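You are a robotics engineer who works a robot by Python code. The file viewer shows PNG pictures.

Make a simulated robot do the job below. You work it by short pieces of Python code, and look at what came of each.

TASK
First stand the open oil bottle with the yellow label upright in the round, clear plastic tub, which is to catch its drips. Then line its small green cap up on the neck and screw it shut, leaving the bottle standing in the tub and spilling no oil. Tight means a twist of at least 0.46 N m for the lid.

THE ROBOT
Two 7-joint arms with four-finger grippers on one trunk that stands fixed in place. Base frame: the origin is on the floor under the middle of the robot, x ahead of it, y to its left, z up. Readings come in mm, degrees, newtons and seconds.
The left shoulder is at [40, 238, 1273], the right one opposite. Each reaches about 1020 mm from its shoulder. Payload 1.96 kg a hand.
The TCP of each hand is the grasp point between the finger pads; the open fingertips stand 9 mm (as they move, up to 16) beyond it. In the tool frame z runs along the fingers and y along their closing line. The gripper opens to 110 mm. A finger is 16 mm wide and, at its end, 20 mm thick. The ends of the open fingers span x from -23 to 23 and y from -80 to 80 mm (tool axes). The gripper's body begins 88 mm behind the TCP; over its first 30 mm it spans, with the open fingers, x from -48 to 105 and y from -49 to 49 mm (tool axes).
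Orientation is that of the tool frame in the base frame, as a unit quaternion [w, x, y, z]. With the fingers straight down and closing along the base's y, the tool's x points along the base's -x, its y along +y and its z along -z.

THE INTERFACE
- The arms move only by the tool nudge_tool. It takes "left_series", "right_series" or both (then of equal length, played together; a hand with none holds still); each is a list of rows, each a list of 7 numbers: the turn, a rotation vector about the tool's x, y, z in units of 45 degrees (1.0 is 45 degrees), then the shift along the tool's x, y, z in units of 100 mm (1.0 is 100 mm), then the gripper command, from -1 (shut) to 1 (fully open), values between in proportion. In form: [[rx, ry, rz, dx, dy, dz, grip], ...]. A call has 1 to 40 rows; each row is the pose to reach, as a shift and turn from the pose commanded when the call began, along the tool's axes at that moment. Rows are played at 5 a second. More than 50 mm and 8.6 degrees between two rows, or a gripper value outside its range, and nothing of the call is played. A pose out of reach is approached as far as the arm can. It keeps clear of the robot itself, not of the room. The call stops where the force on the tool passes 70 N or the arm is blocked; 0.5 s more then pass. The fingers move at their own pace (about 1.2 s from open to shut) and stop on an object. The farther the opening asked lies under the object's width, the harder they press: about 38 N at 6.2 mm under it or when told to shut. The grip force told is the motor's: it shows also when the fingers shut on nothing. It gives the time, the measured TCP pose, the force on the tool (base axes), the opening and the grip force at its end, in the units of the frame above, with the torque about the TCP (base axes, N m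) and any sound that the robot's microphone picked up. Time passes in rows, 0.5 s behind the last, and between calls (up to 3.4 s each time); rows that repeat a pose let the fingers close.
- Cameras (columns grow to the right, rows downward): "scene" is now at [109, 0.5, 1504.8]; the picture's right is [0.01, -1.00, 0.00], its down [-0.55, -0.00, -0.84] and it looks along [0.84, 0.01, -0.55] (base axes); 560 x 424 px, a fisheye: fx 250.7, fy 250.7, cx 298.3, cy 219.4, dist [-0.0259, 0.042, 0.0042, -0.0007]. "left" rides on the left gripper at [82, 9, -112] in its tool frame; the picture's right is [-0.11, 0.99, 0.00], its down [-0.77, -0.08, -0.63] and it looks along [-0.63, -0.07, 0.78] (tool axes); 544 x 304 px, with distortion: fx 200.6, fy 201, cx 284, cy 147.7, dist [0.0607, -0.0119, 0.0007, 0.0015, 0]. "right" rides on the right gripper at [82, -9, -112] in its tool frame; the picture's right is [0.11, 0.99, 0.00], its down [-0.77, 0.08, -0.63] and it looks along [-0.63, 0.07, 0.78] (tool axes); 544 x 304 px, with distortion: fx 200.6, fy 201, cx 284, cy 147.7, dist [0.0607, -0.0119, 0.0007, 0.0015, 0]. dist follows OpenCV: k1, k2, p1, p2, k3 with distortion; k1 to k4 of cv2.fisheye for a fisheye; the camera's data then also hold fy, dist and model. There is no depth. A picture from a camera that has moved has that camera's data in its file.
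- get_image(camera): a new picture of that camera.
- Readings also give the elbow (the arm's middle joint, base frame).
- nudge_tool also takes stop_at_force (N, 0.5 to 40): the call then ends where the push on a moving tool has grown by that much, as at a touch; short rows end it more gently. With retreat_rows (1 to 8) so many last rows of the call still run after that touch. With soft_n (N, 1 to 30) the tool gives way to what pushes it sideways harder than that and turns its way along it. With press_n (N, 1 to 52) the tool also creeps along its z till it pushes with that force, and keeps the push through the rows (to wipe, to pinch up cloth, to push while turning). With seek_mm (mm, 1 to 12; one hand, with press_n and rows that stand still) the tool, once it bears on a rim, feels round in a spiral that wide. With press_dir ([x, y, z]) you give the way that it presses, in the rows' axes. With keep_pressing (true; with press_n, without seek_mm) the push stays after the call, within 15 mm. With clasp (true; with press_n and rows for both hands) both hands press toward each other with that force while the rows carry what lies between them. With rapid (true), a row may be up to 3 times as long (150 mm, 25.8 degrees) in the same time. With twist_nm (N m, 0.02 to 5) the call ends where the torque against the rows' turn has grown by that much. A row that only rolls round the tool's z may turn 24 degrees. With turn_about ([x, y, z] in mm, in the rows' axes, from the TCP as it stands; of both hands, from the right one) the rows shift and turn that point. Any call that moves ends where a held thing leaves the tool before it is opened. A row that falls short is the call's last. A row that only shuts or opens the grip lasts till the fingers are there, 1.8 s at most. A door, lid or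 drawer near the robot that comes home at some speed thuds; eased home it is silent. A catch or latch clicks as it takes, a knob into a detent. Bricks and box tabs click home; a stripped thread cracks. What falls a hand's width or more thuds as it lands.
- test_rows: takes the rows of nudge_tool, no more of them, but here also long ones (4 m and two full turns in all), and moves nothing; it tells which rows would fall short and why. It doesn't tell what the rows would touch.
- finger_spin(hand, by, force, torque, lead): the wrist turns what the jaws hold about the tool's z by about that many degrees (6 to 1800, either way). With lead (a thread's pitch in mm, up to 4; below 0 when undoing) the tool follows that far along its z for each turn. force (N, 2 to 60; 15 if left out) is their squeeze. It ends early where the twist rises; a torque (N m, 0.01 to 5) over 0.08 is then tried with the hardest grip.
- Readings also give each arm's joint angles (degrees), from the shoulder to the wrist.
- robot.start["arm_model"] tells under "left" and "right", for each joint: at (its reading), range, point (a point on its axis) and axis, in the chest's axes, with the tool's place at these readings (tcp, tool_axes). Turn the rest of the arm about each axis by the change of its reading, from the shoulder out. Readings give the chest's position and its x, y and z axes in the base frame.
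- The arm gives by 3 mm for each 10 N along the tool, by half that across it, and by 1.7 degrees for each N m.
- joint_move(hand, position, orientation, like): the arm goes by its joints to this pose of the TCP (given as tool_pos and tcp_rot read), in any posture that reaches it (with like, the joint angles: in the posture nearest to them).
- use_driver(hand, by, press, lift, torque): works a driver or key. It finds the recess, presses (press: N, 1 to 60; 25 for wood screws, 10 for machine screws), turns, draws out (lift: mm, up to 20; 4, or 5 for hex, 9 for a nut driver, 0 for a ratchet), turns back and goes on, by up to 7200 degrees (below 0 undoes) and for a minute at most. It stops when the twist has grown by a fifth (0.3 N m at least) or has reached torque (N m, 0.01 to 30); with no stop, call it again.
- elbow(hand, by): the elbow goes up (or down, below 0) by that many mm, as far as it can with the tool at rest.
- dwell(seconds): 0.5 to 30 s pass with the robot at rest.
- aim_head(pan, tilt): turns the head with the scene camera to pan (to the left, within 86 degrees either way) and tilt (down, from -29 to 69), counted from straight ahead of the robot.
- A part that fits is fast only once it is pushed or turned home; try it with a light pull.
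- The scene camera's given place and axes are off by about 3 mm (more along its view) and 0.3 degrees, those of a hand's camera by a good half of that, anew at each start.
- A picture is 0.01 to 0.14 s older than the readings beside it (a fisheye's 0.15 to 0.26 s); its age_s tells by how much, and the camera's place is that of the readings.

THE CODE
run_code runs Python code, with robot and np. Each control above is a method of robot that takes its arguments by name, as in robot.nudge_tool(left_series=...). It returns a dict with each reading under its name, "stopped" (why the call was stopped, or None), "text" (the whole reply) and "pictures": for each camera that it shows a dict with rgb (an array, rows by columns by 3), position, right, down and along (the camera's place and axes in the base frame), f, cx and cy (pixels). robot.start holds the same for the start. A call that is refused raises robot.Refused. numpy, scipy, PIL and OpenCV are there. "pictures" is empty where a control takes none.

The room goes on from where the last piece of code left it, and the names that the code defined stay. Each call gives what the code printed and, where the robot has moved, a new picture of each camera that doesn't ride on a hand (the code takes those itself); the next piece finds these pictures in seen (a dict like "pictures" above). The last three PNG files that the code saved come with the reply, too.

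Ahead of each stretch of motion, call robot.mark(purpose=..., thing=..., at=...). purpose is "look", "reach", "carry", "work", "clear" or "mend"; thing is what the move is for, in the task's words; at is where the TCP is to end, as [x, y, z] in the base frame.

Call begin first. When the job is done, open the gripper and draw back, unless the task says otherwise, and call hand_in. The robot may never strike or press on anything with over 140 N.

Request:
begin()

```text
The code runs in /workdir/runs/start0.
time: 0.0
left_tool_pos: [425.7, 136.5, 1242.8]
left_tcp_rot: [0.0, 0.0, 1.0, 0.0]
left_ft_force: [-0.4, -0.4, -0.2]
left_torque: [-0.03, 0.02, 0.0]
left_gripper_width: 109.7
left_grasp_force: 0.0
left_joint angles: [105.3, 35.5, -74.8, 122.4, -112.4, 129.1, -135.0]
left_elbow: [402.4, 468.1, 1381.2]
right_tool_pos: [419.4, -153.1, 1274.4]
right_tcp_rot: [0.0, 0.001, 1.0, 0.0]
right_ft_force: [1.0, -0.4, 0.3]
right_torque: [0.03, 0.0, -0.03]
right_gripper_width: 109.8
right_grasp_force: 0.1
right_joint angles: [113.1, 38.2, -79.8, 121.3, -105.2, 125.2, -136.4]
right_elbow: [375.7, -486.4, 1424.2]
chest position: [0.3, -0.1, 1273.6]
chest axes: [[1.0, 0.0, 0.0], [0.0, 1.0, 0.0], [0.0, 0.0, 1.0]]
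head pan, tilt: [0.4, 33.3]
at 0 s; pictures: scene
```

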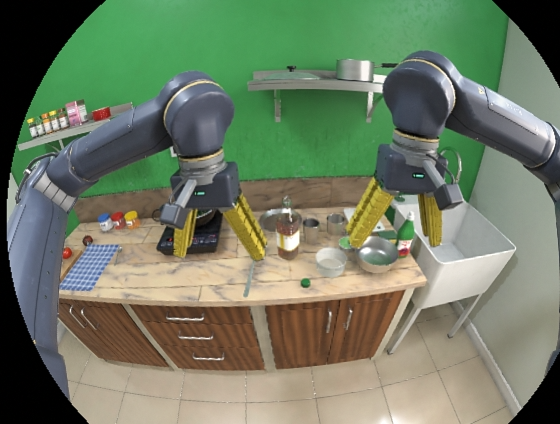

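```python
from PIL import Image
import cv2, json
print(robot.start.keys())
print(robot.start["arm_model"])
def save(p,name,s=2,crop=None):
    a=p['rgb']
    if crop: a=a[crop[1]:crop[3],crop[0]:crop[2]]
    Image.fromarray(a).resize((int(a.shape[1]*s),int(a.shape[0]*s)),Image.LANCZOS).save(name)
P0={}
for c in ['scene','left','right']:
    r=robot.get_image(camera=c)
    print(r.keys())
    P0[c]=r['pictures'][c]
    print({k:v for k,v in P0[c].items() if k!='rgb'})
save(P0['scene'],'s.png',6,(230,180,430,310))
save(P0['left'],'l.png',2.5)
save(P0['right'],'r.png',2.5)
```

```text
dict_keys(['stopped', 'text', 'time', 'left_tool_pos', 'left_tcp_rot', 'left_ft_force', 'left_torque', 'left_gripper_width', 'left_grasp_force', 'left_joint angles', 'left_elbow', 'right_tool_pos', 'right_tcp_rot', 'right_ft_force', 'right_torque', 'right_gripper_width', 'right_grasp_force', 'right_joint angles', 'right_elbow', 'chest position', 'chest axes', 'head pan, tilt', 'pictures', 'arm_model'])
{'left': {'at': [105.29, 35.45, -74.77, 122.42, -112.41, 129.09, -134.95], 'range': [[-66.0, 170.0], [-23.0, 147.0], [-147.0, 147.0], [2.0, 144.0], [-164.0, 164.0], [-164.0, 164.0], [-172.0, 172.0]], 'point': [[40.0, 161.1, 0.0], [40.0, 238.3, 0.0], [144.3, 315.3, 28.5], [403.3, 469.0, 108.3], [430.9, 364.1, 146.0], [425.3, 136.5, 198.1], [425.3, 136.5, 143.1]], 'axis': [[0.0, -1.0, 0.0], [-0.2636, 0.0, 0.9646], [-0.7858, -0.58, -0.2148], [0.4014, -0.214, -0.8906], [0.024, 0.9744, -0.2233], [0.6125, 0.6126, 0.4995], [0.0005, 0.0007, 1.0]], 'slides': [False, False, False, False, False, False, False], 'tcp': [425.2, 136.4, -29.7], 'tool_axes': [[-1.0, -0.0008, 0.0005], [-0.0008, 1.0, -0.0007], [-0.0005, -0.0007, -1.0]]}, 'right': {'at': [113.09, 38.18, -79.75, 121.29, -105.22, 125.21, -136.38], 'range':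 [[-66.0, 170.0], [-23.0, 147.0], [-147.0, 147.0], [2.0, 144.0], [-164.0, 164.0], [-164.0, 164.0], [-172.0, 172.0]], 'point': [[40.0, -161.1, 0.0], [40.0, -238.3, 0.0], [136.0, -320.4, 40.9], [376.2, -486.3, 149.7], [409.8, -382.5, 185.5], [419.8, -153.1, 228.4], [419.8, -153.0, 173.4]], 'axis': [[0.0, -1.0, 0.0], [0.3922, 0.0, -0.9199], [0.7231, -0.6181, 0.3083], [-0.4871, -0.1398, 0.8621], [0.043, 0.9821, 0.1836], [-0.5966, 0.6286, -0.4988], [-0.0007, 0.0015, -1.0]], 'slides': [False, False, False, False, False, False, False], 'tcp': [419.6, -152.8, 0.6], 'tool_axes': [[-1.0, 0.0017, 0.0007], [0.0017, 1.0, 0.0014], [-0.0007, 0.0015, -1.0]]}}
dict_keys(['stopped', 'text', 'taken', 'pictures'])
{'position': array([1.0900e+02, 5.0000e-01, 1.5048e+03]), 'right': array([ 0.0063, -1.    ,  0.    ]), 'down': array([-0.5488, -0.0035, -0.836 ]), 'along': array([ 0.8359,  0.0053, -0.5488]), 'f': 250.7, 'cx': 298.3, 'cy': 219.4, 'fy': 250.7, 'dist': array([-0.0259,  0.042 ,  0.0042, -0.0007]), 'model': 'fisheye', 'age_s': 0.171}
dict_keys(['stopped', 'text', 'taken', 'pictures'])
{'position': array([ 341.3,  145.3, 1355.5]), 'right': array([ 1.064e-01,  9.943e-01, -8.000e-04]), 'down': array([ 0.7719, -0.0821,  0.6304]), 'along': array([ 0.6268, -0.0678, -0.7762]), 'f': 200.6, 'cx': 284.0, 'cy': 147.7, 'fy': 201.0, 'dist': array([ 0.0607, -0.0119,  0.0007,  0.0015,  0.    ]), 'model': 'radial', 'age_s': 0.028}
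dict_keys(['stopped', 'text', 'taken', 'pictures'])
{'position': array([ 337.4, -161.4, 1384.4]), 'right': array([-0.1047,  0.9945,  0.0029]), 'down': array([0.773 , 0.0795, 0.6294]), 'along': array([ 0.6257,  0.0681, -0.7771]), 'f': 200.6, 'cx': 284.0, 'cy': 147.7, 'fy': 201.0, 'dist': array([ 0.0607, -0.0119,  0.0007,  0.0015,  0.    ]), 'model': 'radial', 'age_s': 0.042}
at 0 s; pictures: s.png, l.png, r.png
```

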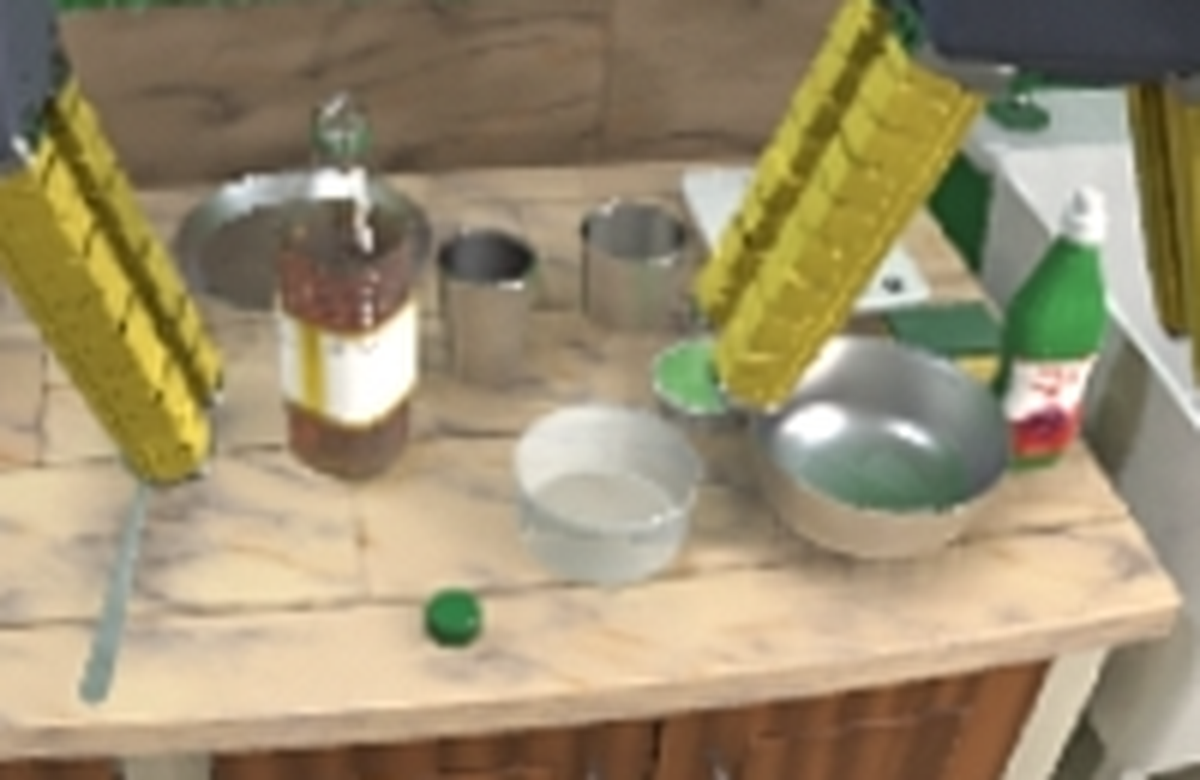

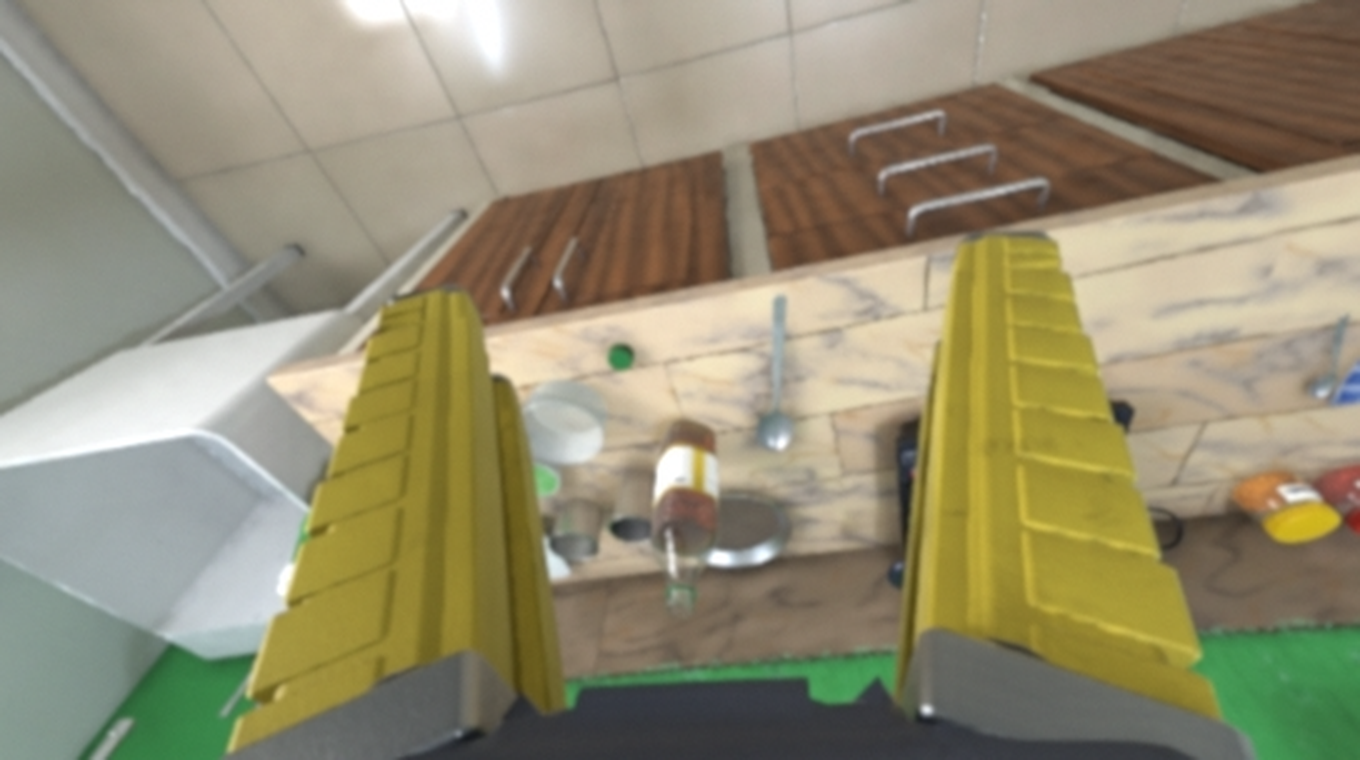

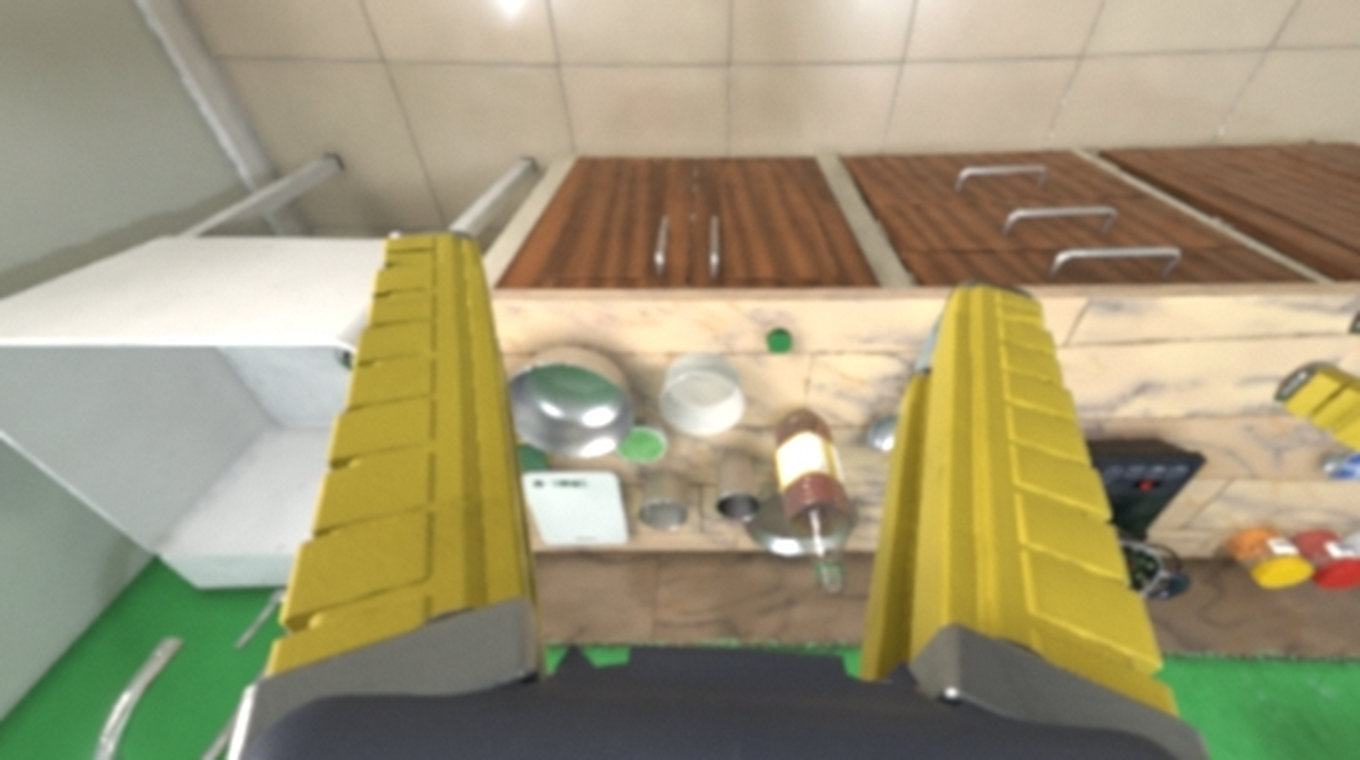

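```python
from scipy.spatial.transform import Rotation as Rot, Slerp
from scipy.optimize import least_squares
from PIL import ImageDraw
def K(p): return np.array([[p['f'],0,p['cx']],[0,p['fy'],p['cy']],[0,0,1.]])
def Rc(p): return np.array([p['right'],p['down'],p['along']])
def ray(p,uv):
    pt=np.array(uv,float).reshape(1,1,2)
    if p['model']=='fisheye': n=cv2.fisheye.undistortPoints(pt,K(p),np.array(p['dist'],float))
    else: n=cv2.undistortPointsIter(pt,K(p),np.array(p['dist'],float),None,None,(3,100,1e-9))
    d=Rc(p).T@np.array([*n.ravel(),1.]); return d/np.linalg.norm(d)
def proj(p,X):
    X=np.atleast_2d(np.array(X,float)); c=(X-p['position'])@Rc(p).T
    if p['model']=='fisheye': u,_=cv2.fisheye.projectPoints(c.reshape(-1,1,3),np.zeros(3),np.zeros(3),K(p),np.array(p['dist'],float))
    else: u,_=cv2.projectPoints(c.reshape(-1,1,3),np.zeros(3),np.zeros(3),K(p),np.array(p['dist'],float))
    return u.reshape(-1,2)
def tri(obs):
    A=np.zeros((3,3));b=np.zeros(3)
    for p,uv in obs:
        d=ray(p,uv);M=np.eye(3)-np.outer(d,d);A+=M;b+=M@p['position']
    X=np.linalg.solve(A,b)
    return X,[np.round(proj(p,X)[0]-uv,2) for p,uv in obs]
def onz(p,uv,z):
    d=ray(p,uv);return p['position']+d*(z-p['position'][2])/d[2]
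def grab(c,n=8):
    ps=[robot.get_image(camera=c)['pictures'][c] for i in range(n)]
    p=dict(ps[-1]);p['rgb']=np.clip(np.mean([q['rgb'].astype(float) for q in ps],0)+.5,0,255).astype(np.uint8);return p
def view(p,name,crop,s,curves=(),grid=10):
    a=p['rgb'][crop[1]:crop[3],crop[0]:crop[2]]
    im=Image.fromarray(a).resize((int(a.shape[1]*s),int(a.shape[0]*s)),Image.BICUBIC);d=ImageDraw.Draw(im)
    T=lambda u,v:((u+.5-crop[0])*s,(v+.5-crop[1])*s)
    if grid:
        for u in range((crop[0]//grid+1)*grid,crop[2],grid):
            x=T(u,0)[0];d.line([(x,0),(x,8)],fill='red');d.text((x+2,8),str(u),fill='red')
        for v in range((crop[1]//grid+1)*grid,crop[3],grid):
            y=T(0,v)[1];d.line([(0,y),(8,y)],fill='red');d.text((10,y-5),str(v),fill='red')
    for C in curves:
        uv=proj(p,C);pts=[T(*q) for q in uv]
        if len(pts)==1: x,y=pts[0];d.ellipse([x-2,y-2,x+2,y+2],outline='magenta')
        else: d.line(pts,fill=(255,0,255),width=1)
    im.save(name);return im
def circ(c,r,n=48):
    t=np.linspace(0,2*np.pi,n+1);return np.array(c)+np.c_[r*np.cos(t),r*np.sin(t),0*t]
P0={c:grab(c) for c in ['scene','left','right']}
view(P0['scene'],'s.png',(265,188,365,295),10)
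view(P0['left'],'l.png',(200,130,320,255),9)
view(P0['right'],'r.png',(250,120,370,245),9)
```

```text
at 0 s; pictures: s.png, l.png, r.png
```

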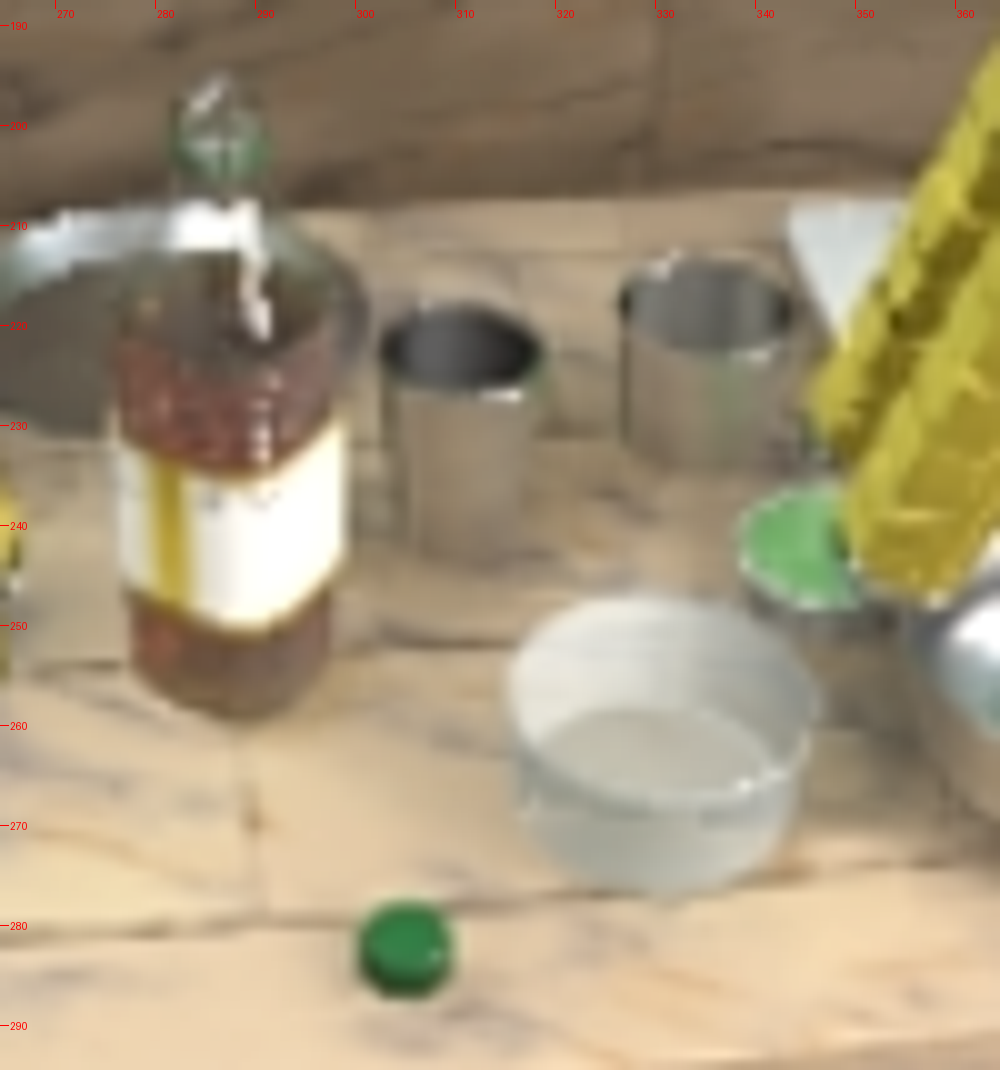

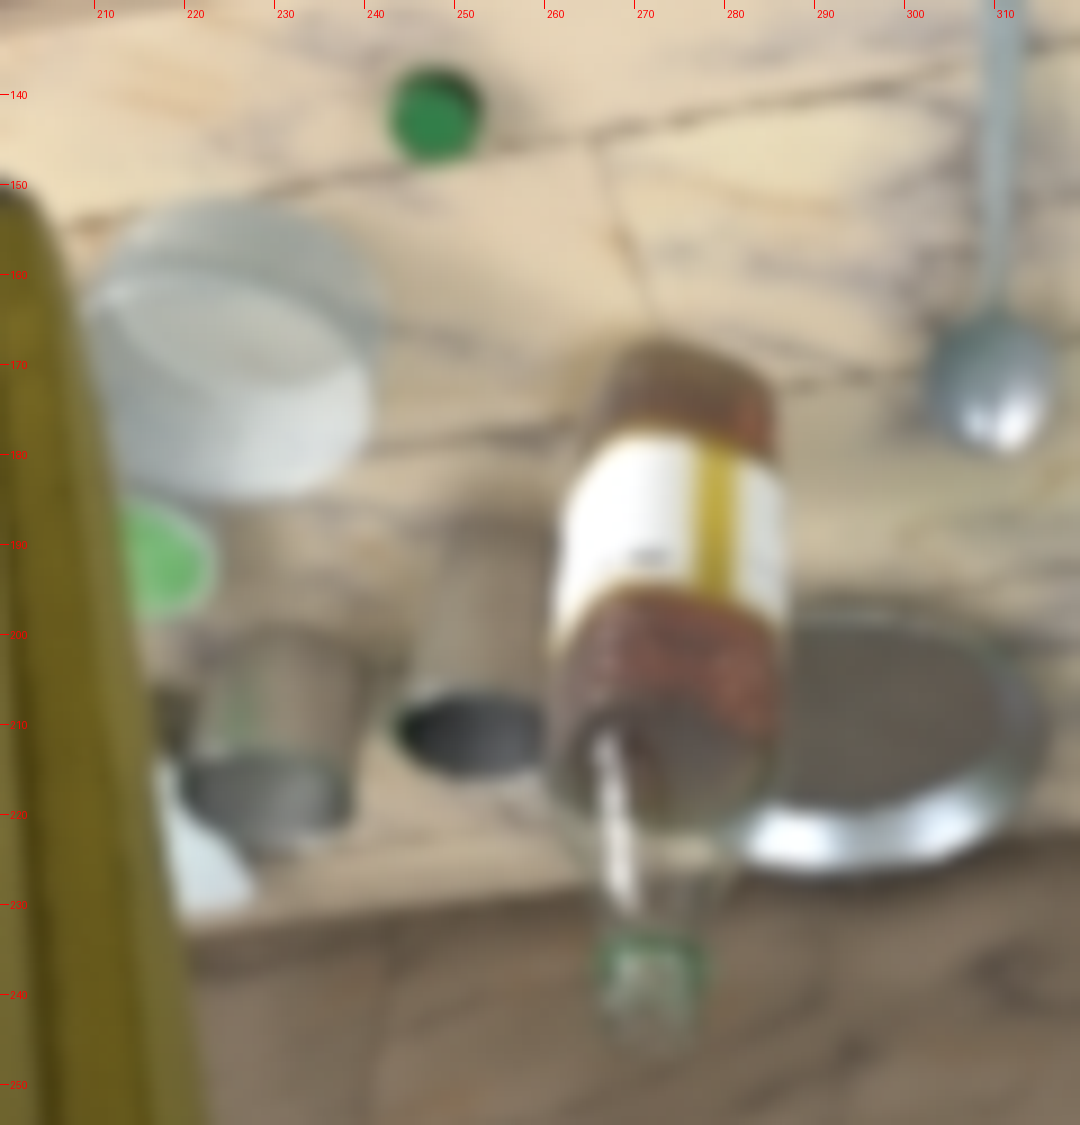

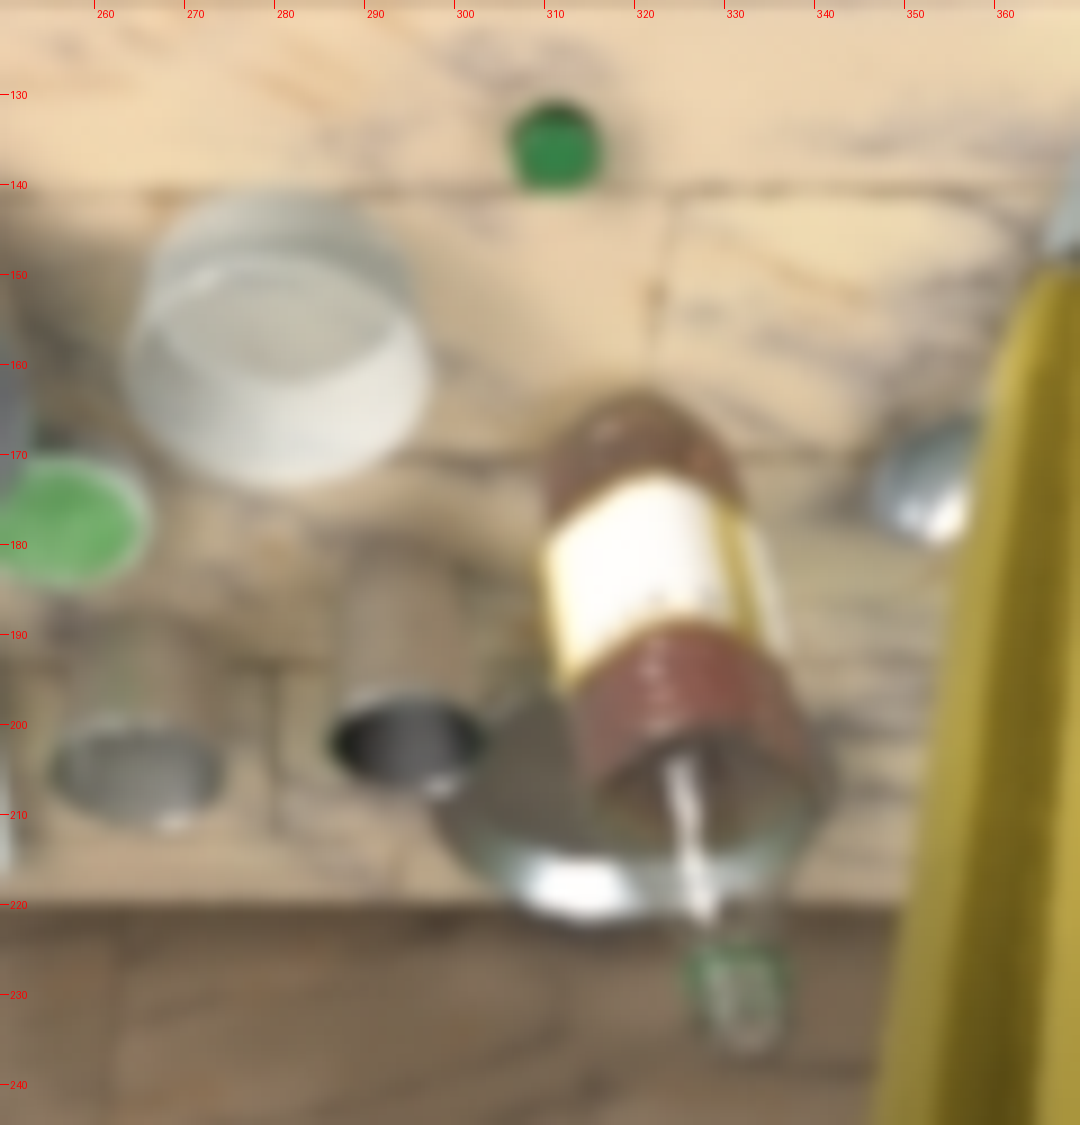

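```python
S,L,Rr=P0['scene'],P0['left'],P0['right']
s=lambda x,y:(S,(265+x/10-.5,188+y/10-.5))
l=lambda x,y:(L,(200+x/9-.5,130+y/9-.5))
r_=lambda x,y:(Rr,(250+x/9-.5,120+y/9-.5))
np.set_printoptions(precision=2,suppress=True,linewidth=150)
print('cap',tri([s(406,950),l(436,115),r_(555,147)]))
print('knot',tri([s(253,820),l(620,240),r_(655,295)]))
print('T',tri([l(597,142),r_(675,193)]))
print('tub rim c',tri([s(662,700),l(222,384),r_(279,370)]))
print('neck ring',tri([s(218,148),l(652,968),r_(736,972)]))
print('neck top',tri([s(217,100),l(648,1030),r_(747,1025)]))
print('cup top',tri([s(461,347),l(473,735),r_(408,742)]))
for o in [r_(125,372),r_(434,370),r_(280,488),r_(280,253),s(507,692),s(818,705),s(660,594),s(665,805)]:
    print(onz(*o,925))
```

```text
cap (array([739.48, -21.29, 811.71]), [array([ 0.15, -0.06]), array([-0.07, -0.99]), array([0.04, 0.89])])
knot (array([815.29,  37.13, 804.73]), [array([ 0.35, -0.05]), array([ 0.07, -0.9 ]), array([0.15, 0.8 ])])
T (array([766.69,  34.33, 800.03]), [array([-0.22, -1.2 ]), array([-0.03,  1.17])])
tub rim c (array([ 829.33, -120.64,  854.94]), [array([0.01, 0.17]), array([-0.17, -0.91]), array([0.03, 1.09])])
neck ring (array([ 910.59,   48.31, 1053.76]), [array([ 0.35, -0.07]), array([ 0.02, -1.84]), array([0.44, 1.64])])
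neck top (array([ 909.87,   48.11, 1073.62]), [array([0.37, 0.06]), array([ 0.02, -2.  ]), array([0.51, 1.95])])
cup top (array([994.15, -47.48, 907.96]), [array([0.27, 0.34]), array([-0.01, -0.95]), array([0.22, 1.3 ])])
[ 765.98 -179.4   925.  ]
[754.16 -73.35 925.  ]
[ 817.7  -120.74  925.  ]
[ 707.98 -131.11  925.  ]
[757.15 -53.91 925.  ]
[ 748.79 -162.23  925.  ]
[ 810.32 -112.36  925.  ]
[ 700.27 -103.78  925.  ]
at 0 s; pictures: none, as the robot has not moved
```

```python
def ortho(p,z,xr,yr,res=0.25):
    xs=np.arange(xr[1],xr[0],-res);ys=np.arange(yr[1],yr[0],-res)
    X,Y=np.meshgrid(xs,ys,indexing='ij')
    uv=proj(p,np.c_[X.ravel(),Y.ravel(),np.full(X.size,z)]).astype(np.float32).reshape(*X.shape,2)
    im=Image.fromarray(cv2.remap(p['rgb'],uv[...,0],uv[...,1],cv2.INTER_CUBIC));d=ImageDraw.Draw(im)
    st=20 if res<0.6 else 100
    if res<0.15: st=10
    for x in range(int(np.ceil(xr[0]/st))*st,int(xr[1]),st):
        d.text((0,(xr[1]-x)/res-5),str(x),fill='blue')
        for y in range(int(np.ceil(yr[0]/st))*st,int(yr[1]),st):
            u,v=(yr[1]-y)/res,(xr[1]-x)/res
            d.ellipse([u-1,v-1,u+1,v+1],fill='blue');d.text((u-8,0),str(y),fill='blue')
    return np.array(im)
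print('stripe top',tri([s(169,462),l(712,592),r_(746,636)]))
print('stripe bot',tri([s(174,612),l(716,448),r_(727,503)]))
rows=[np.hstack([ortho(p,z,(840,980),(-20,120),0.3) for p in (S,L,Rr)]) for z in (922,852)]
Image.fromarray(np.vstack(rows)).save('o.png')
Image.fromarray(np.hstack([ortho(p,803,(620,1250),(-450,500),1.5) for p in (S,Rr)])).save('o2.png')
```

```text
stripe top (array([881.85,  69.  , 930.2 ]), [array([0.36, 0.25]), array([ 0.03, -1.07]), array([0.3 , 1.31])])
stripe bot (array([872.12,  70.07, 866.71]), [array([ 0.08, -0.47]), array([-0.07, -1.32]), array([0.02, 0.75])])
at 0 s; pictures: o.png, o2.png
```

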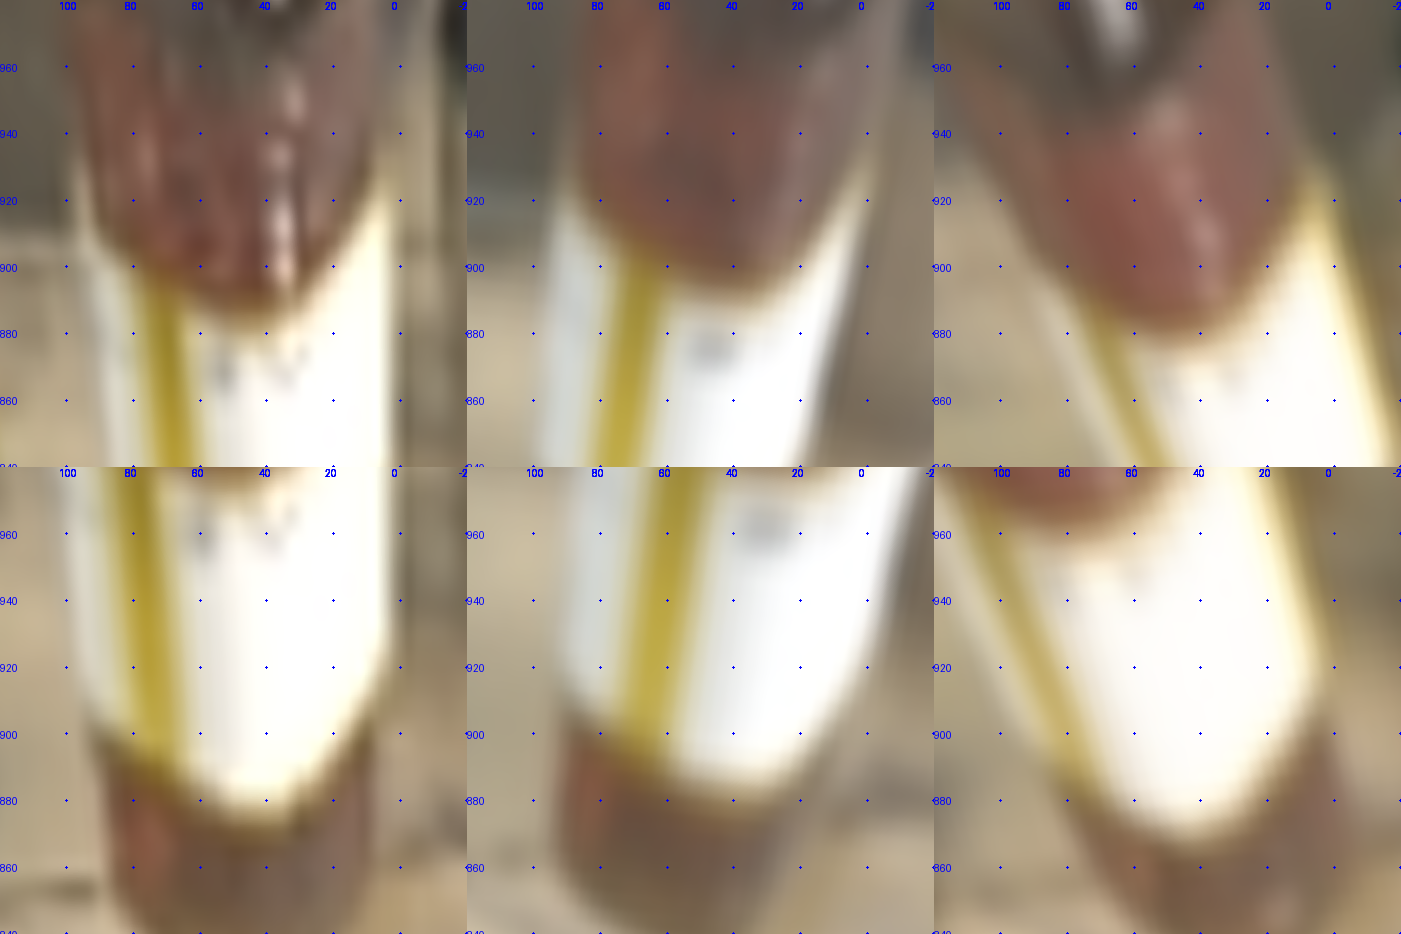

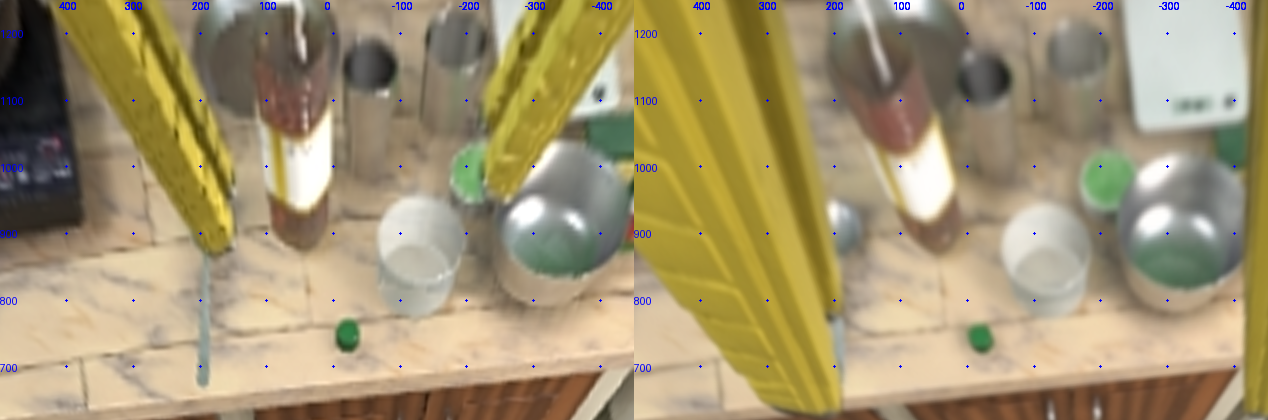

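```python
AM=robot.start['arm_model'];CH=np.array(robot.start['chest position'])
def q2R(q): return Rot.from_quat([q[1],q[2],q[3],q[0]])
def R2q(R): q=R.as_quat();return [q[3],q[0],q[1],q[2]]
def fk(h,q,allp=False):
    m=AM[h];Rm=np.eye(3);t=np.zeros(3);pts=[]
    for i in range(7):
        a=np.array(m['axis'][i]);a/=np.linalg.norm(a);p=np.array(m['point'][i]);pts.append(Rm@p+t+CH)
        Ri=Rot.from_rotvec(a*np.radians(q[i]-m['at'][i])).as_matrix()
        t=t+Rm@(p-Ri@p);Rm=Rm@Ri
    P=Rm@np.array(m['tcp'])+t+CH;Rt=Rot.from_matrix(Rm@np.array(m['tool_axes']).T)
    return (P,Rt,pts) if allp else (P,Rt)
def ik(h,P,R,q0,w=0.02):
    lo,hi=np.array(AM[h]['range']).T;q0=np.clip(np.array(q0,float),lo+1e-3,hi-1e-3)
    def f(q):
        p,r=fk(h,q);return np.r_[p-P,np.degrees((r*R.inv()).as_rotvec())*4,w*(q-q0)]
    s=least_squares(f,q0,bounds=(lo,hi));return s.x,np.linalg.norm(s.fun[:6])
def Rdown(yaw=0): return Rot.from_euler('z',yaw,degrees=True)*q2R([0,0,1,0])
def Rside(head,pitch=0,camup=True):
    h,p=np.radians([head,pitch]);z=np.array([np.cos(h)*np.cos(p),np.sin(h)*np.cos(p),-np.sin(p)])
    y=np.array([-np.sin(h),np.cos(h),0])*(-1 if camup else 1)
    return Rot.from_matrix(np.c_[np.cross(y,z),y,z])
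ST=dict(robot.start)
CMD={h:[np.array(ST[h+'_tool_pos'],float),q2R(ST[h+'_tcp_rot']),1.0] for h in('left','right')}
def row(base,P,R,g):
    return [*(np.degrees((base[1].inv()*R).as_rotvec())/45),*(base[1].inv().apply(np.array(P,float)-base[0])/100),float(g)]
def test(h,poses):
    r=robot.test_rows(**{h+'_series':[row(CMD[h],P,R,1) for P,R in poses]});print(r['text']);return r
for x in (829,815,800,790):
    print(x);r=test('right',[((739,-21,900),Rdown()),((739,-21,812),Rdown()),((700,-150,1120),Rdown()),((x,-120,1100),Rdown()),((x,-120,1070),Rdown())])
print(r.keys())
for up in (True,False):
    print('left camup',up)
    test('left',[((808,112,960),Rside(-32,0,up)),((910,48,950),Rside(-32,0,up)),((910,48,1030),Rside(-32,0,up)),((829,-120,1030),Rside(-45,0,up)),((829,-120,950),Rside(-45,0,up))])
```

```text
829
right hand would fall short: row 4, 5 (row 4: joint 7 at its end (1 is at the shoulder); short by 77.0 mm and 0.0 degrees; no clear posture reaches the last pose from here; it does with the tool turned by [21.0, -21.0, 0.0] degrees about the base axes)
815
right hand would fall short: row 4, 5 (row 4: joint 7 at its end (1 is at the shoulder); short by 63.0 mm and 0.0 degrees; another posture of the arm reaches the last pose)
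800
right hand would fall short: row 4, 5 (row 4: joint 7 at its end (1 is at the shoulder); short by 46.0 mm and 0.0 degrees; another posture of the arm reaches the last pose)
790
right hand would fall short: row 4, 5 (row 4: joint 7 at its end (1 is at the shoulder); short by 36.0 mm and 0.0 degrees; another posture of the arm reaches the last pose)
dict_keys(['stopped', 'text', 'right hand would fall short', 'pictures'])
left camup True
every row is in reach
left camup False
left hand would fall short: row 1, 2, 3, 4, 5 (row 1: joint 5 at its end (1 is at the shoulder); short by 201.0 mm and 39.0 degrees; another posture of the arm reaches the last pose)
at 0 s; pictures: scene
```

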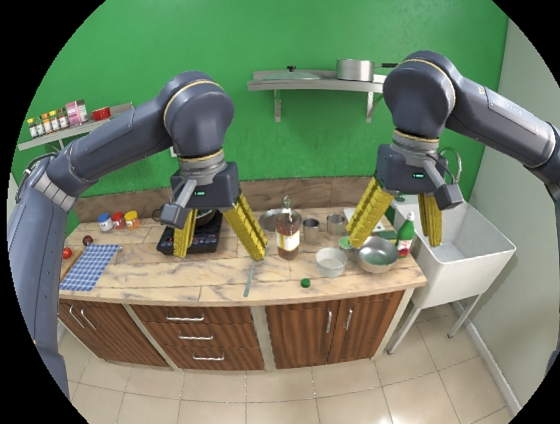

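```python
q=ST['right_joint angles']
for P in [(600,-80,1100),(739,-21,900),(739,-21,812),(700,-150,1120),(780,-120,1100),(800,-120,1100),(812,-120,1070)]:
    q,e=ik('right',np.array(P),Rdown(60),q);print(P,q,round(e,2),fk('right',q,True)[2][3])
q=ST['left_joint angles']
sl=Slerp([0,1],Rot.concatenate([CMD['left'][1],Rside(-32,10)]))
print(np.degrees((CMD['left'][1].inv()*Rside(-32,10)).magnitude()))
for t in np.linspace(0,1,8):
    q,e=ik('left',CMD['left'][0]*(1-t)+t*np.array((808,112,980)),sl(t),q);pp=fk('left',q,True)[2];print(q,round(e,2),pp[3],pp[5],sl(t).apply([0,0,1]))
for P,hd in [((910,48,950),-32),((910,48,1030),-32),((829,-120,1030),-45),((829,-120,950),-45)]:
    q,e=ik('left',np.array(P),Rside(hd,10),q);pp=fk('left',q,True)[2];print(q,round(e,2),pp[3],pp[5])
for yaw in (-90,-45,45,90,135):
  for x in (815,805):
    print(yaw,x,end=' ');r=test('right',[((739,-21,900),Rdown(yaw)),((739,-21,812),Rdown(yaw)),((700,-150,1120),Rdown(yaw)),((x,-120,1100),Rdown(yaw)),((x,-120,1070),Rdown(yaw))])
```

```text
(600, -80, 1100) [ 124.72   15.69 -132.8   107.51  -90.02   58.69 -172.  ] 55.71 [ 408.71 -334.76 1501.5 ]
(739, -21, 900) [ 102.47    0.44 -142.77   76.78  -89.99   43.26 -172.  ] 76.94 [ 478.24 -221.85 1343.5 ]
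(739, -21, 812) [  94.07   -2.16 -146.23   69.39  -89.98   38.83 -172.  ] 73.89 [ 482.69 -203.39 1277.52]
(700, -150, 1120) [ 127.8    15.58 -144.2   100.62  -89.99   47.47 -172.  ] 99.35 [ 397.67 -338.62 1516.88]
(780, -120, 1100) [ 121.37   10.49 -144.05   88.16  -89.98   44.79 -172.  ] 119.65 [ 428.82 -299.9  1479.08]
(800, -120, 1100) [ 120.42    9.71 -144.6    85.5   -89.98   43.75 -172.  ] 126.57 [ 432.89 -294.17 1472.87]
(812, -120, 1070) [ 117.52    8.54 -145.93   82.83  -89.98   41.69 -172.  ] 125.77 [ 443.52 -285.84 1452.8 ]
155.6204381350376
[ 105.21   35.48  -74.85  122.5  -112.5   129.02 -134.96] 0.0 [ 403.65  469.08 1381.34] [ 425.69  136.44 1470.6 ] [ 0.  0. -1.]
[  92.23   39.89  -67.67  116.9  -112.85  118.71 -122.65] 0.0 [ 398.7   498.56 1300.12] [ 487.87  189.74 1425.75] [-0.03 -0.25 -0.97]
[  78.85   42.29  -59.05  111.96 -112.67  106.13 -109.78] 0.0 [ 383.49  515.02 1223.3 ] [ 532.8   239.22 1367.34] [ 0.01 -0.48 -0.88]
[  65.48   42.18  -49.81  107.62 -113.21   92.27  -96.41] 0.0 [ 362.93  516.68 1149.9 ] [ 561.91  277.02 1298.47] [ 0.12 -0.66 -0.74]
[  52.99   39.01  -40.61  103.49 -115.93   78.33  -82.51] 0.0 [ 340.79  500.05 1078.47] [ 579.    296.98 1223.8 ] [ 0.29 -0.77 -0.58]
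[  42.53   32.38  -31.91   98.91 -122.09   65.39  -68.05] 0.0 [ 319.95  460.42 1010.26] [ 589.65  295.62 1148.85] [ 0.48 -0.78 -0.41]
[  35.02   22.12  -23.24   92.9  -132.14   54.19  -53.62] 0.0 [303.23 392.75 951.24] [ 600.39  272.62 1079.18] [ 0.67 -0.69 -0.27]
[  31.22    8.41  -12.88   84.25 -144.79   44.08  -40.88] 0.01 [295.31 295.67 914.98] [ 617.75  230.88 1019.58] [ 0.84 -0.52 -0.17]
[  45.65   -1.13  -12.01   50.72 -125.92   31.26  -63.01] 0.02 [379.17 222.63 987.48] [719.74 166.87 989.61]
[  47.27   -0.97  -11.01   60.88 -143.51   40.33  -48.07] 0.01 [387.25 224.42 997.24] [ 719.76  166.88 1069.57]
[  43.14   -8.69  -18.91   67.75 -146.39   44.44  -47.19] 0.0 [361.15 160.74 976.96] [ 670.37   38.63 1069.58]
[  40.59   -9.21  -18.26   58.65 -132.75   36.3   -60.77] 0.01 [347.3  157.16 963.56] [670.37  38.63 989.6 ]
-90 815 every row is in reach
-90 805 every row is in reach
-45 815 every row is in reach
-45 805 every row is in reach
45 815 right hand would fall short: row 1, 2, 3, 4, 5 (row 1: joint 7 at its end (1 is at the shoulder); short by 148.0 mm and 13.0 degrees; another posture of the arm reaches the last pose)
45 805 right hand would fall short: row 1, 2, 3, 4, 5 (row 1: joint 7 at its end (1 is at the shoulder); short by 148.0 mm and 13.0 degrees; another posture of the arm reaches the last pose)
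90 815 right hand would fall short: row 1, 2, 3, 4, 5 (row 1: joint 7 at its end (1 is at the shoulder); short by 287.0 mm and 51.0 degrees; another posture of the arm reaches the last pose)
90 805 right hand would fall short: row 1, 2, 3, 4, 5 (row 1: joint 7 at its end (1 is at the shoulder); short by 287.0 mm and 51.0 degrees; another posture of the arm reaches the last pose)
135 815 right hand would fall short: row 1, 2, 3, 4, 5 (row 1: joint 7 at its end (1 is at the shoulder); short by 357.0 mm and 95.0 degrees; another posture of the arm reaches the last pose)
135 805 right hand would fall short: row 1, 2, 3, 4, 5 (row 1: joint 7 at its end (1 is at the shoulder); short by 357.0 mm and 95.0 degrees; another posture of the arm reaches the last pose)
at 0 s; pictures: scene
```

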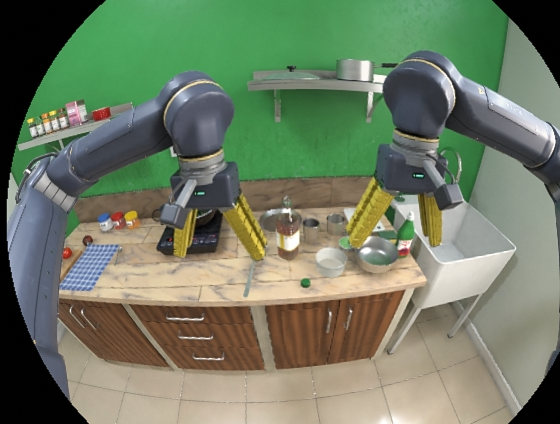

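```python
for x in (817,819,821,824,829):
    print(x,end=' ');r=test('right',[((739,-21,900),Rdown(-60)),((739,-21,812),Rdown(-60)),((700,-150,1120),Rdown(-60)),((x,-120,1100),Rdown(-60)),((x,-120,1070),Rdown(-60))])
def orthoraw(p,z,xr,yr,res):
    xs=np.arange(xr[1],xr[0],-res);ys=np.arange(yr[1],yr[0],-res)
    X,Y=np.meshgrid(xs,ys,indexing='ij')
    uv=proj(p,np.c_[X.ravel(),Y.ravel(),np.full(X.size,z)]).astype(np.float32).reshape(*X.shape,2)
    return cv2.remap(p['rgb'],uv[...,0],uv[...,1],cv2.INTER_CUBIC)
def matches(pa,pb,z,xr,yr,res,win=24,srch=12,thr=0.85):
    A,B=[orthoraw(p,z,xr,yr,res) for p in(pa,pb)]
    def prep(I):
        g=cv2.cvtColor(I,cv2.COLOR_RGB2GRAY).astype(np.float32)
        hsv=cv2.cvtColor(I,cv2.COLOR_RGB2HSV)
        ok=(hsv[...,1]<120)&(hsv[...,2]>90)&(I[...,0].astype(int)>I[...,1].astype(int)+4)
        return cv2.GaussianBlur(g,(0,0),1.2)-cv2.GaussianBlur(g,(0,0),6),ok
    (a,oa),(b,ob)=prep(A),prep(B);out=[]
    for i in range(win+srch,a.shape[0]-win-srch,win):
        for j in range(win+srch,a.shape[1]-win-srch,win):
            if oa[i-win-5:i+win+5,j-win-5:j+win+5].mean()<0.995 or ob[i-win-5:i+win+5,j-win-5:j+win+5].mean()<0.995: continue
            T=a[i-win:i+win+1,j-win:j+win+1];gy,gx=np.gradient(T);ev=np.linalg.eigvalsh([[np.mean(gx*gx),np.mean(gx*gy)],[np.mean(gx*gy),np.mean(gy*gy)]])
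            if ev[0]<0.1*ev[1] or T.std()<1: continue
            c=cv2.matchTemplate(b[i-win-srch:i+win+srch+1,j-win-srch:j+win+srch+1],T,cv2.TM_CCOEFF_NORMED)
            v,u=np.unravel_index(c.argmax(),c.shape)
            if c.max()<thr or min(u,v)==0 or max(u,v)==2*srch: continue
            du=.5*(c[v,u-1]-c[v,u+1])/(c[v,u-1]-2*c[v,u]+c[v,u+1]);dv=.5*(c[v-1,u]-c[v+1,u])/(c[v-1,u]-2*c[v,u]+c[v+1,u])
            Xa=np.array([xr[1]-i*res,yr[1]-j*res,z]);Xb=Xa-np.array([v+dv-srch,u+du-srch,0])*res
            out.append((proj(pa,Xa)[0],proj(pb,Xb)[0],Xa,Xb-Xa))
    return out
M={}
for a,b in [('scene','left'),('scene','right'),('left','right')]:
    M[a,b,'c']=matches(P0[a],P0[b],803,(620,1150),(-400,700),1.5,win=18)
    M[a,b,'f']=matches(P0[a],P0[b],0,(300,1000),(-1000,1000),3,win=24,thr=0.7)
    for k in 'cf':
        print(a,b,k,len(M[a,b,k]))
        for m in M[a,b,k][::3]: print('   ',m[2],m[3])
```

```text
817 every row is in reach
819 every row is in reach
821 right hand would fall short: row 4 (row 4: the arm is stretched; short by 4.0 mm and 0.0 degrees; another posture of the arm reaches the last pose)
824 right hand would fall short: row 4, 5 (row 4: the arm is stretched; short by 7.0 mm and 0.0 degrees; no clear posture reaches the last pose from here; it does with the tool turned by [15.0, -26.0, 0.0] degrees about the base axes)
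829 right hand would fall short: row 4, 5 (row 4: the arm is stretched; short by 12.0 mm and 0.0 degrees; no clear posture reaches the last pose from here; it does with the tool turned by [15.0, -26.0, 0.0] degrees about the base axes)
scene left c 73
    [997. 331. 803.] [10.03  5.9   0.  ]
    [943. 331. 803.] [8.8  4.03 0.  ]
    [916. 277. 803.] [7.3  0.21 0.  ]
    [889. -20. 803.] [ 4.53 -1.49  0.  ]
    [862. 250. 803.] [5.61 1.38 0.  ]
    [862.  34. 803.] [ 6.55 -1.68  0.  ]
    [835. 358. 803.] [ 6.04 -0.13  0.  ]
    [835. 250. 803.] [ 6.16 -0.61  0.  ]
    [835.  88. 803.] [ 5.74 -1.34  0.  ]
    [835.   7. 803.] [ 6.81 -1.24  0.  ]
    [808. 358. 803.] [ 6.01 -0.1   0.  ]
    [808. 250. 803.] [ 6.09 -0.58  0.  ]
    [808.  88. 803.] [ 5.55 -1.44  0.  ]
    [781. 655. 803.] [6.57 2.74 0.  ]
    [781. 304. 803.] [5.74 0.21 0.  ]
    [781. 142. 803.] [5.92 0.06 0.  ]
    [781.  34. 803.] [ 5.87 -1.29  0.  ]
    [754. 331. 803.] [6.19 0.76 0.  ]
    [754.  34. 803.] [ 5.77 -1.22  0.  ]
    [727. 358. 803.] [4.94 0.23 0.  ]
    [ 727. -101.  803.] [ 5.71 -2.12  0.  ]
    [700. 358. 803.] [4.87 0.21 0.  ]
    [700. 142. 803.] [4.84 0.3  0.  ]
    [673. 331. 803.] [ 5.14 -0.19  0.  ]
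    [673. 250. 803.] [4.91 0.2  0.  ]
scene left f 15
    [ 676 -476    0] [ 1.1 -4.1  0. ]
    [604 172   0] [12.84 -2.03  0.  ]
    [ 604 -548    0] [ 3.76 -3.26  0.  ]
    [532 -44   0] [ 5.52 -2.6   0.  ]
    [ 532 -620    0] [3.6  0.66 0.  ]
scene right c 68
    [ 997. -101.  803.] [-7.29 -1.22  0.  ]
    [862. 115. 803.] [-4.33 -2.79  0.  ]
    [862.   7. 803.] [-4.42 -2.99  0.  ]
    [835. 601. 803.] [-0.89 -4.    0.  ]
    [835. 520. 803.] [-1.05 -4.58  0.  ]
    [835.  88. 803.] [-3.33 -1.58  0.  ]
    [835.   7. 803.] [-2.55 -1.75  0.  ]
    [808. 601. 803.] [-1.18 -4.3   0.  ]
    [808. 520. 803.] [-1.75 -3.35  0.  ]
    [808.  88. 803.] [-3.08 -1.82  0.  ]
    [808.   7. 803.] [-2.95 -1.92  0.  ]
    [781. 628. 803.] [-1.35 -4.52  0.  ]
    [781. 547. 803.] [-1.74 -3.39  0.  ]
    [781. 142. 803.] [-2.   -0.56  0.  ]
    [ 781. -209.  803.] [-2.6  -0.21  0.  ]
    [754. 628. 803.] [-1.05 -3.94  0.  ]
    [754. 547. 803.] [-0.86 -3.61  0.  ]
    [ 754. -209.  803.] [-3.05  0.86  0.  ]
    [727. 601. 803.] [-1.63 -2.6   0.  ]
    [ 727. -101.  803.] [-1.55 -0.29  0.  ]
    [ 727. -182.  803.] [-1.45  1.56  0.  ]
    [700. 412. 803.] [-1.75 -1.46  0.  ]
    [700.  88. 803.] [-1.42 -1.28  0.  ]
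scene right f 26
    [ 892 -836    0] [-24.64   3.99   0.  ]
    [ 676 -332    0] [-6.44  6.97  0.  ]
    [ 676 -836    0] [-5.2   6.72  0.  ]
    [604 100   0] [ 3.66 -5.88  0.  ]
    [ 604 -476    0] [-4.51  2.61  0.  ]
    [ 604 -764    0] [-5.52 16.02  0.  ]
    [532 460   0] [  0.18 -33.28   0.  ]
    [532 244   0] [-4.99  2.4   0.  ]
    [460 748   0] [-4.44  4.25  0.  ]
left right c 40
    [1024. -128.  803.] [-14.47   4.21   0.  ]
    [889. 115. 803.] [-10.78  -0.41   0.  ]
    [889.   7. 803.] [-9.67 -4.95  0.  ]
    [862.  61. 803.] [-10.74  -0.15   0.  ]
    [862. -20. 803.] [-10.23  -0.45   0.  ]
    [835.  88. 803.] [-9.03 -0.39  0.  ]
    [835.   7. 803.] [-8.77 -0.04  0.  ]
    [808. 142. 803.] [-8.4   0.03  0.  ]
    [808.  61. 803.] [-8.54 -0.16  0.  ]
    [781. 142. 803.] [-7.89 -0.89  0.  ]
    [754. 655. 803.] [-7.17 -6.49  0.  ]
    [754.  61. 803.] [-8.36  0.19  0.  ]
    [ 727. -128.  803.] [-7.17  2.15  0.  ]
    [700. 115. 803.] [-6.55 -1.49  0.  ]
left right f 16
    [ 676 -404    0] [-6.93  7.03  0.  ]
    [ 676 -692    0] [-9.77  2.37  0.  ]
    [604 244   0] [-9.77  3.28  0.  ]
    [604 -44   0] [-11.4    5.11   0.  ]
    [ 604 -548    0] [-9.4   5.47  0.  ]
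    [ 532 -116    0] [-9.67  4.11  0.  ]
at 0 s; pictures: scene
```

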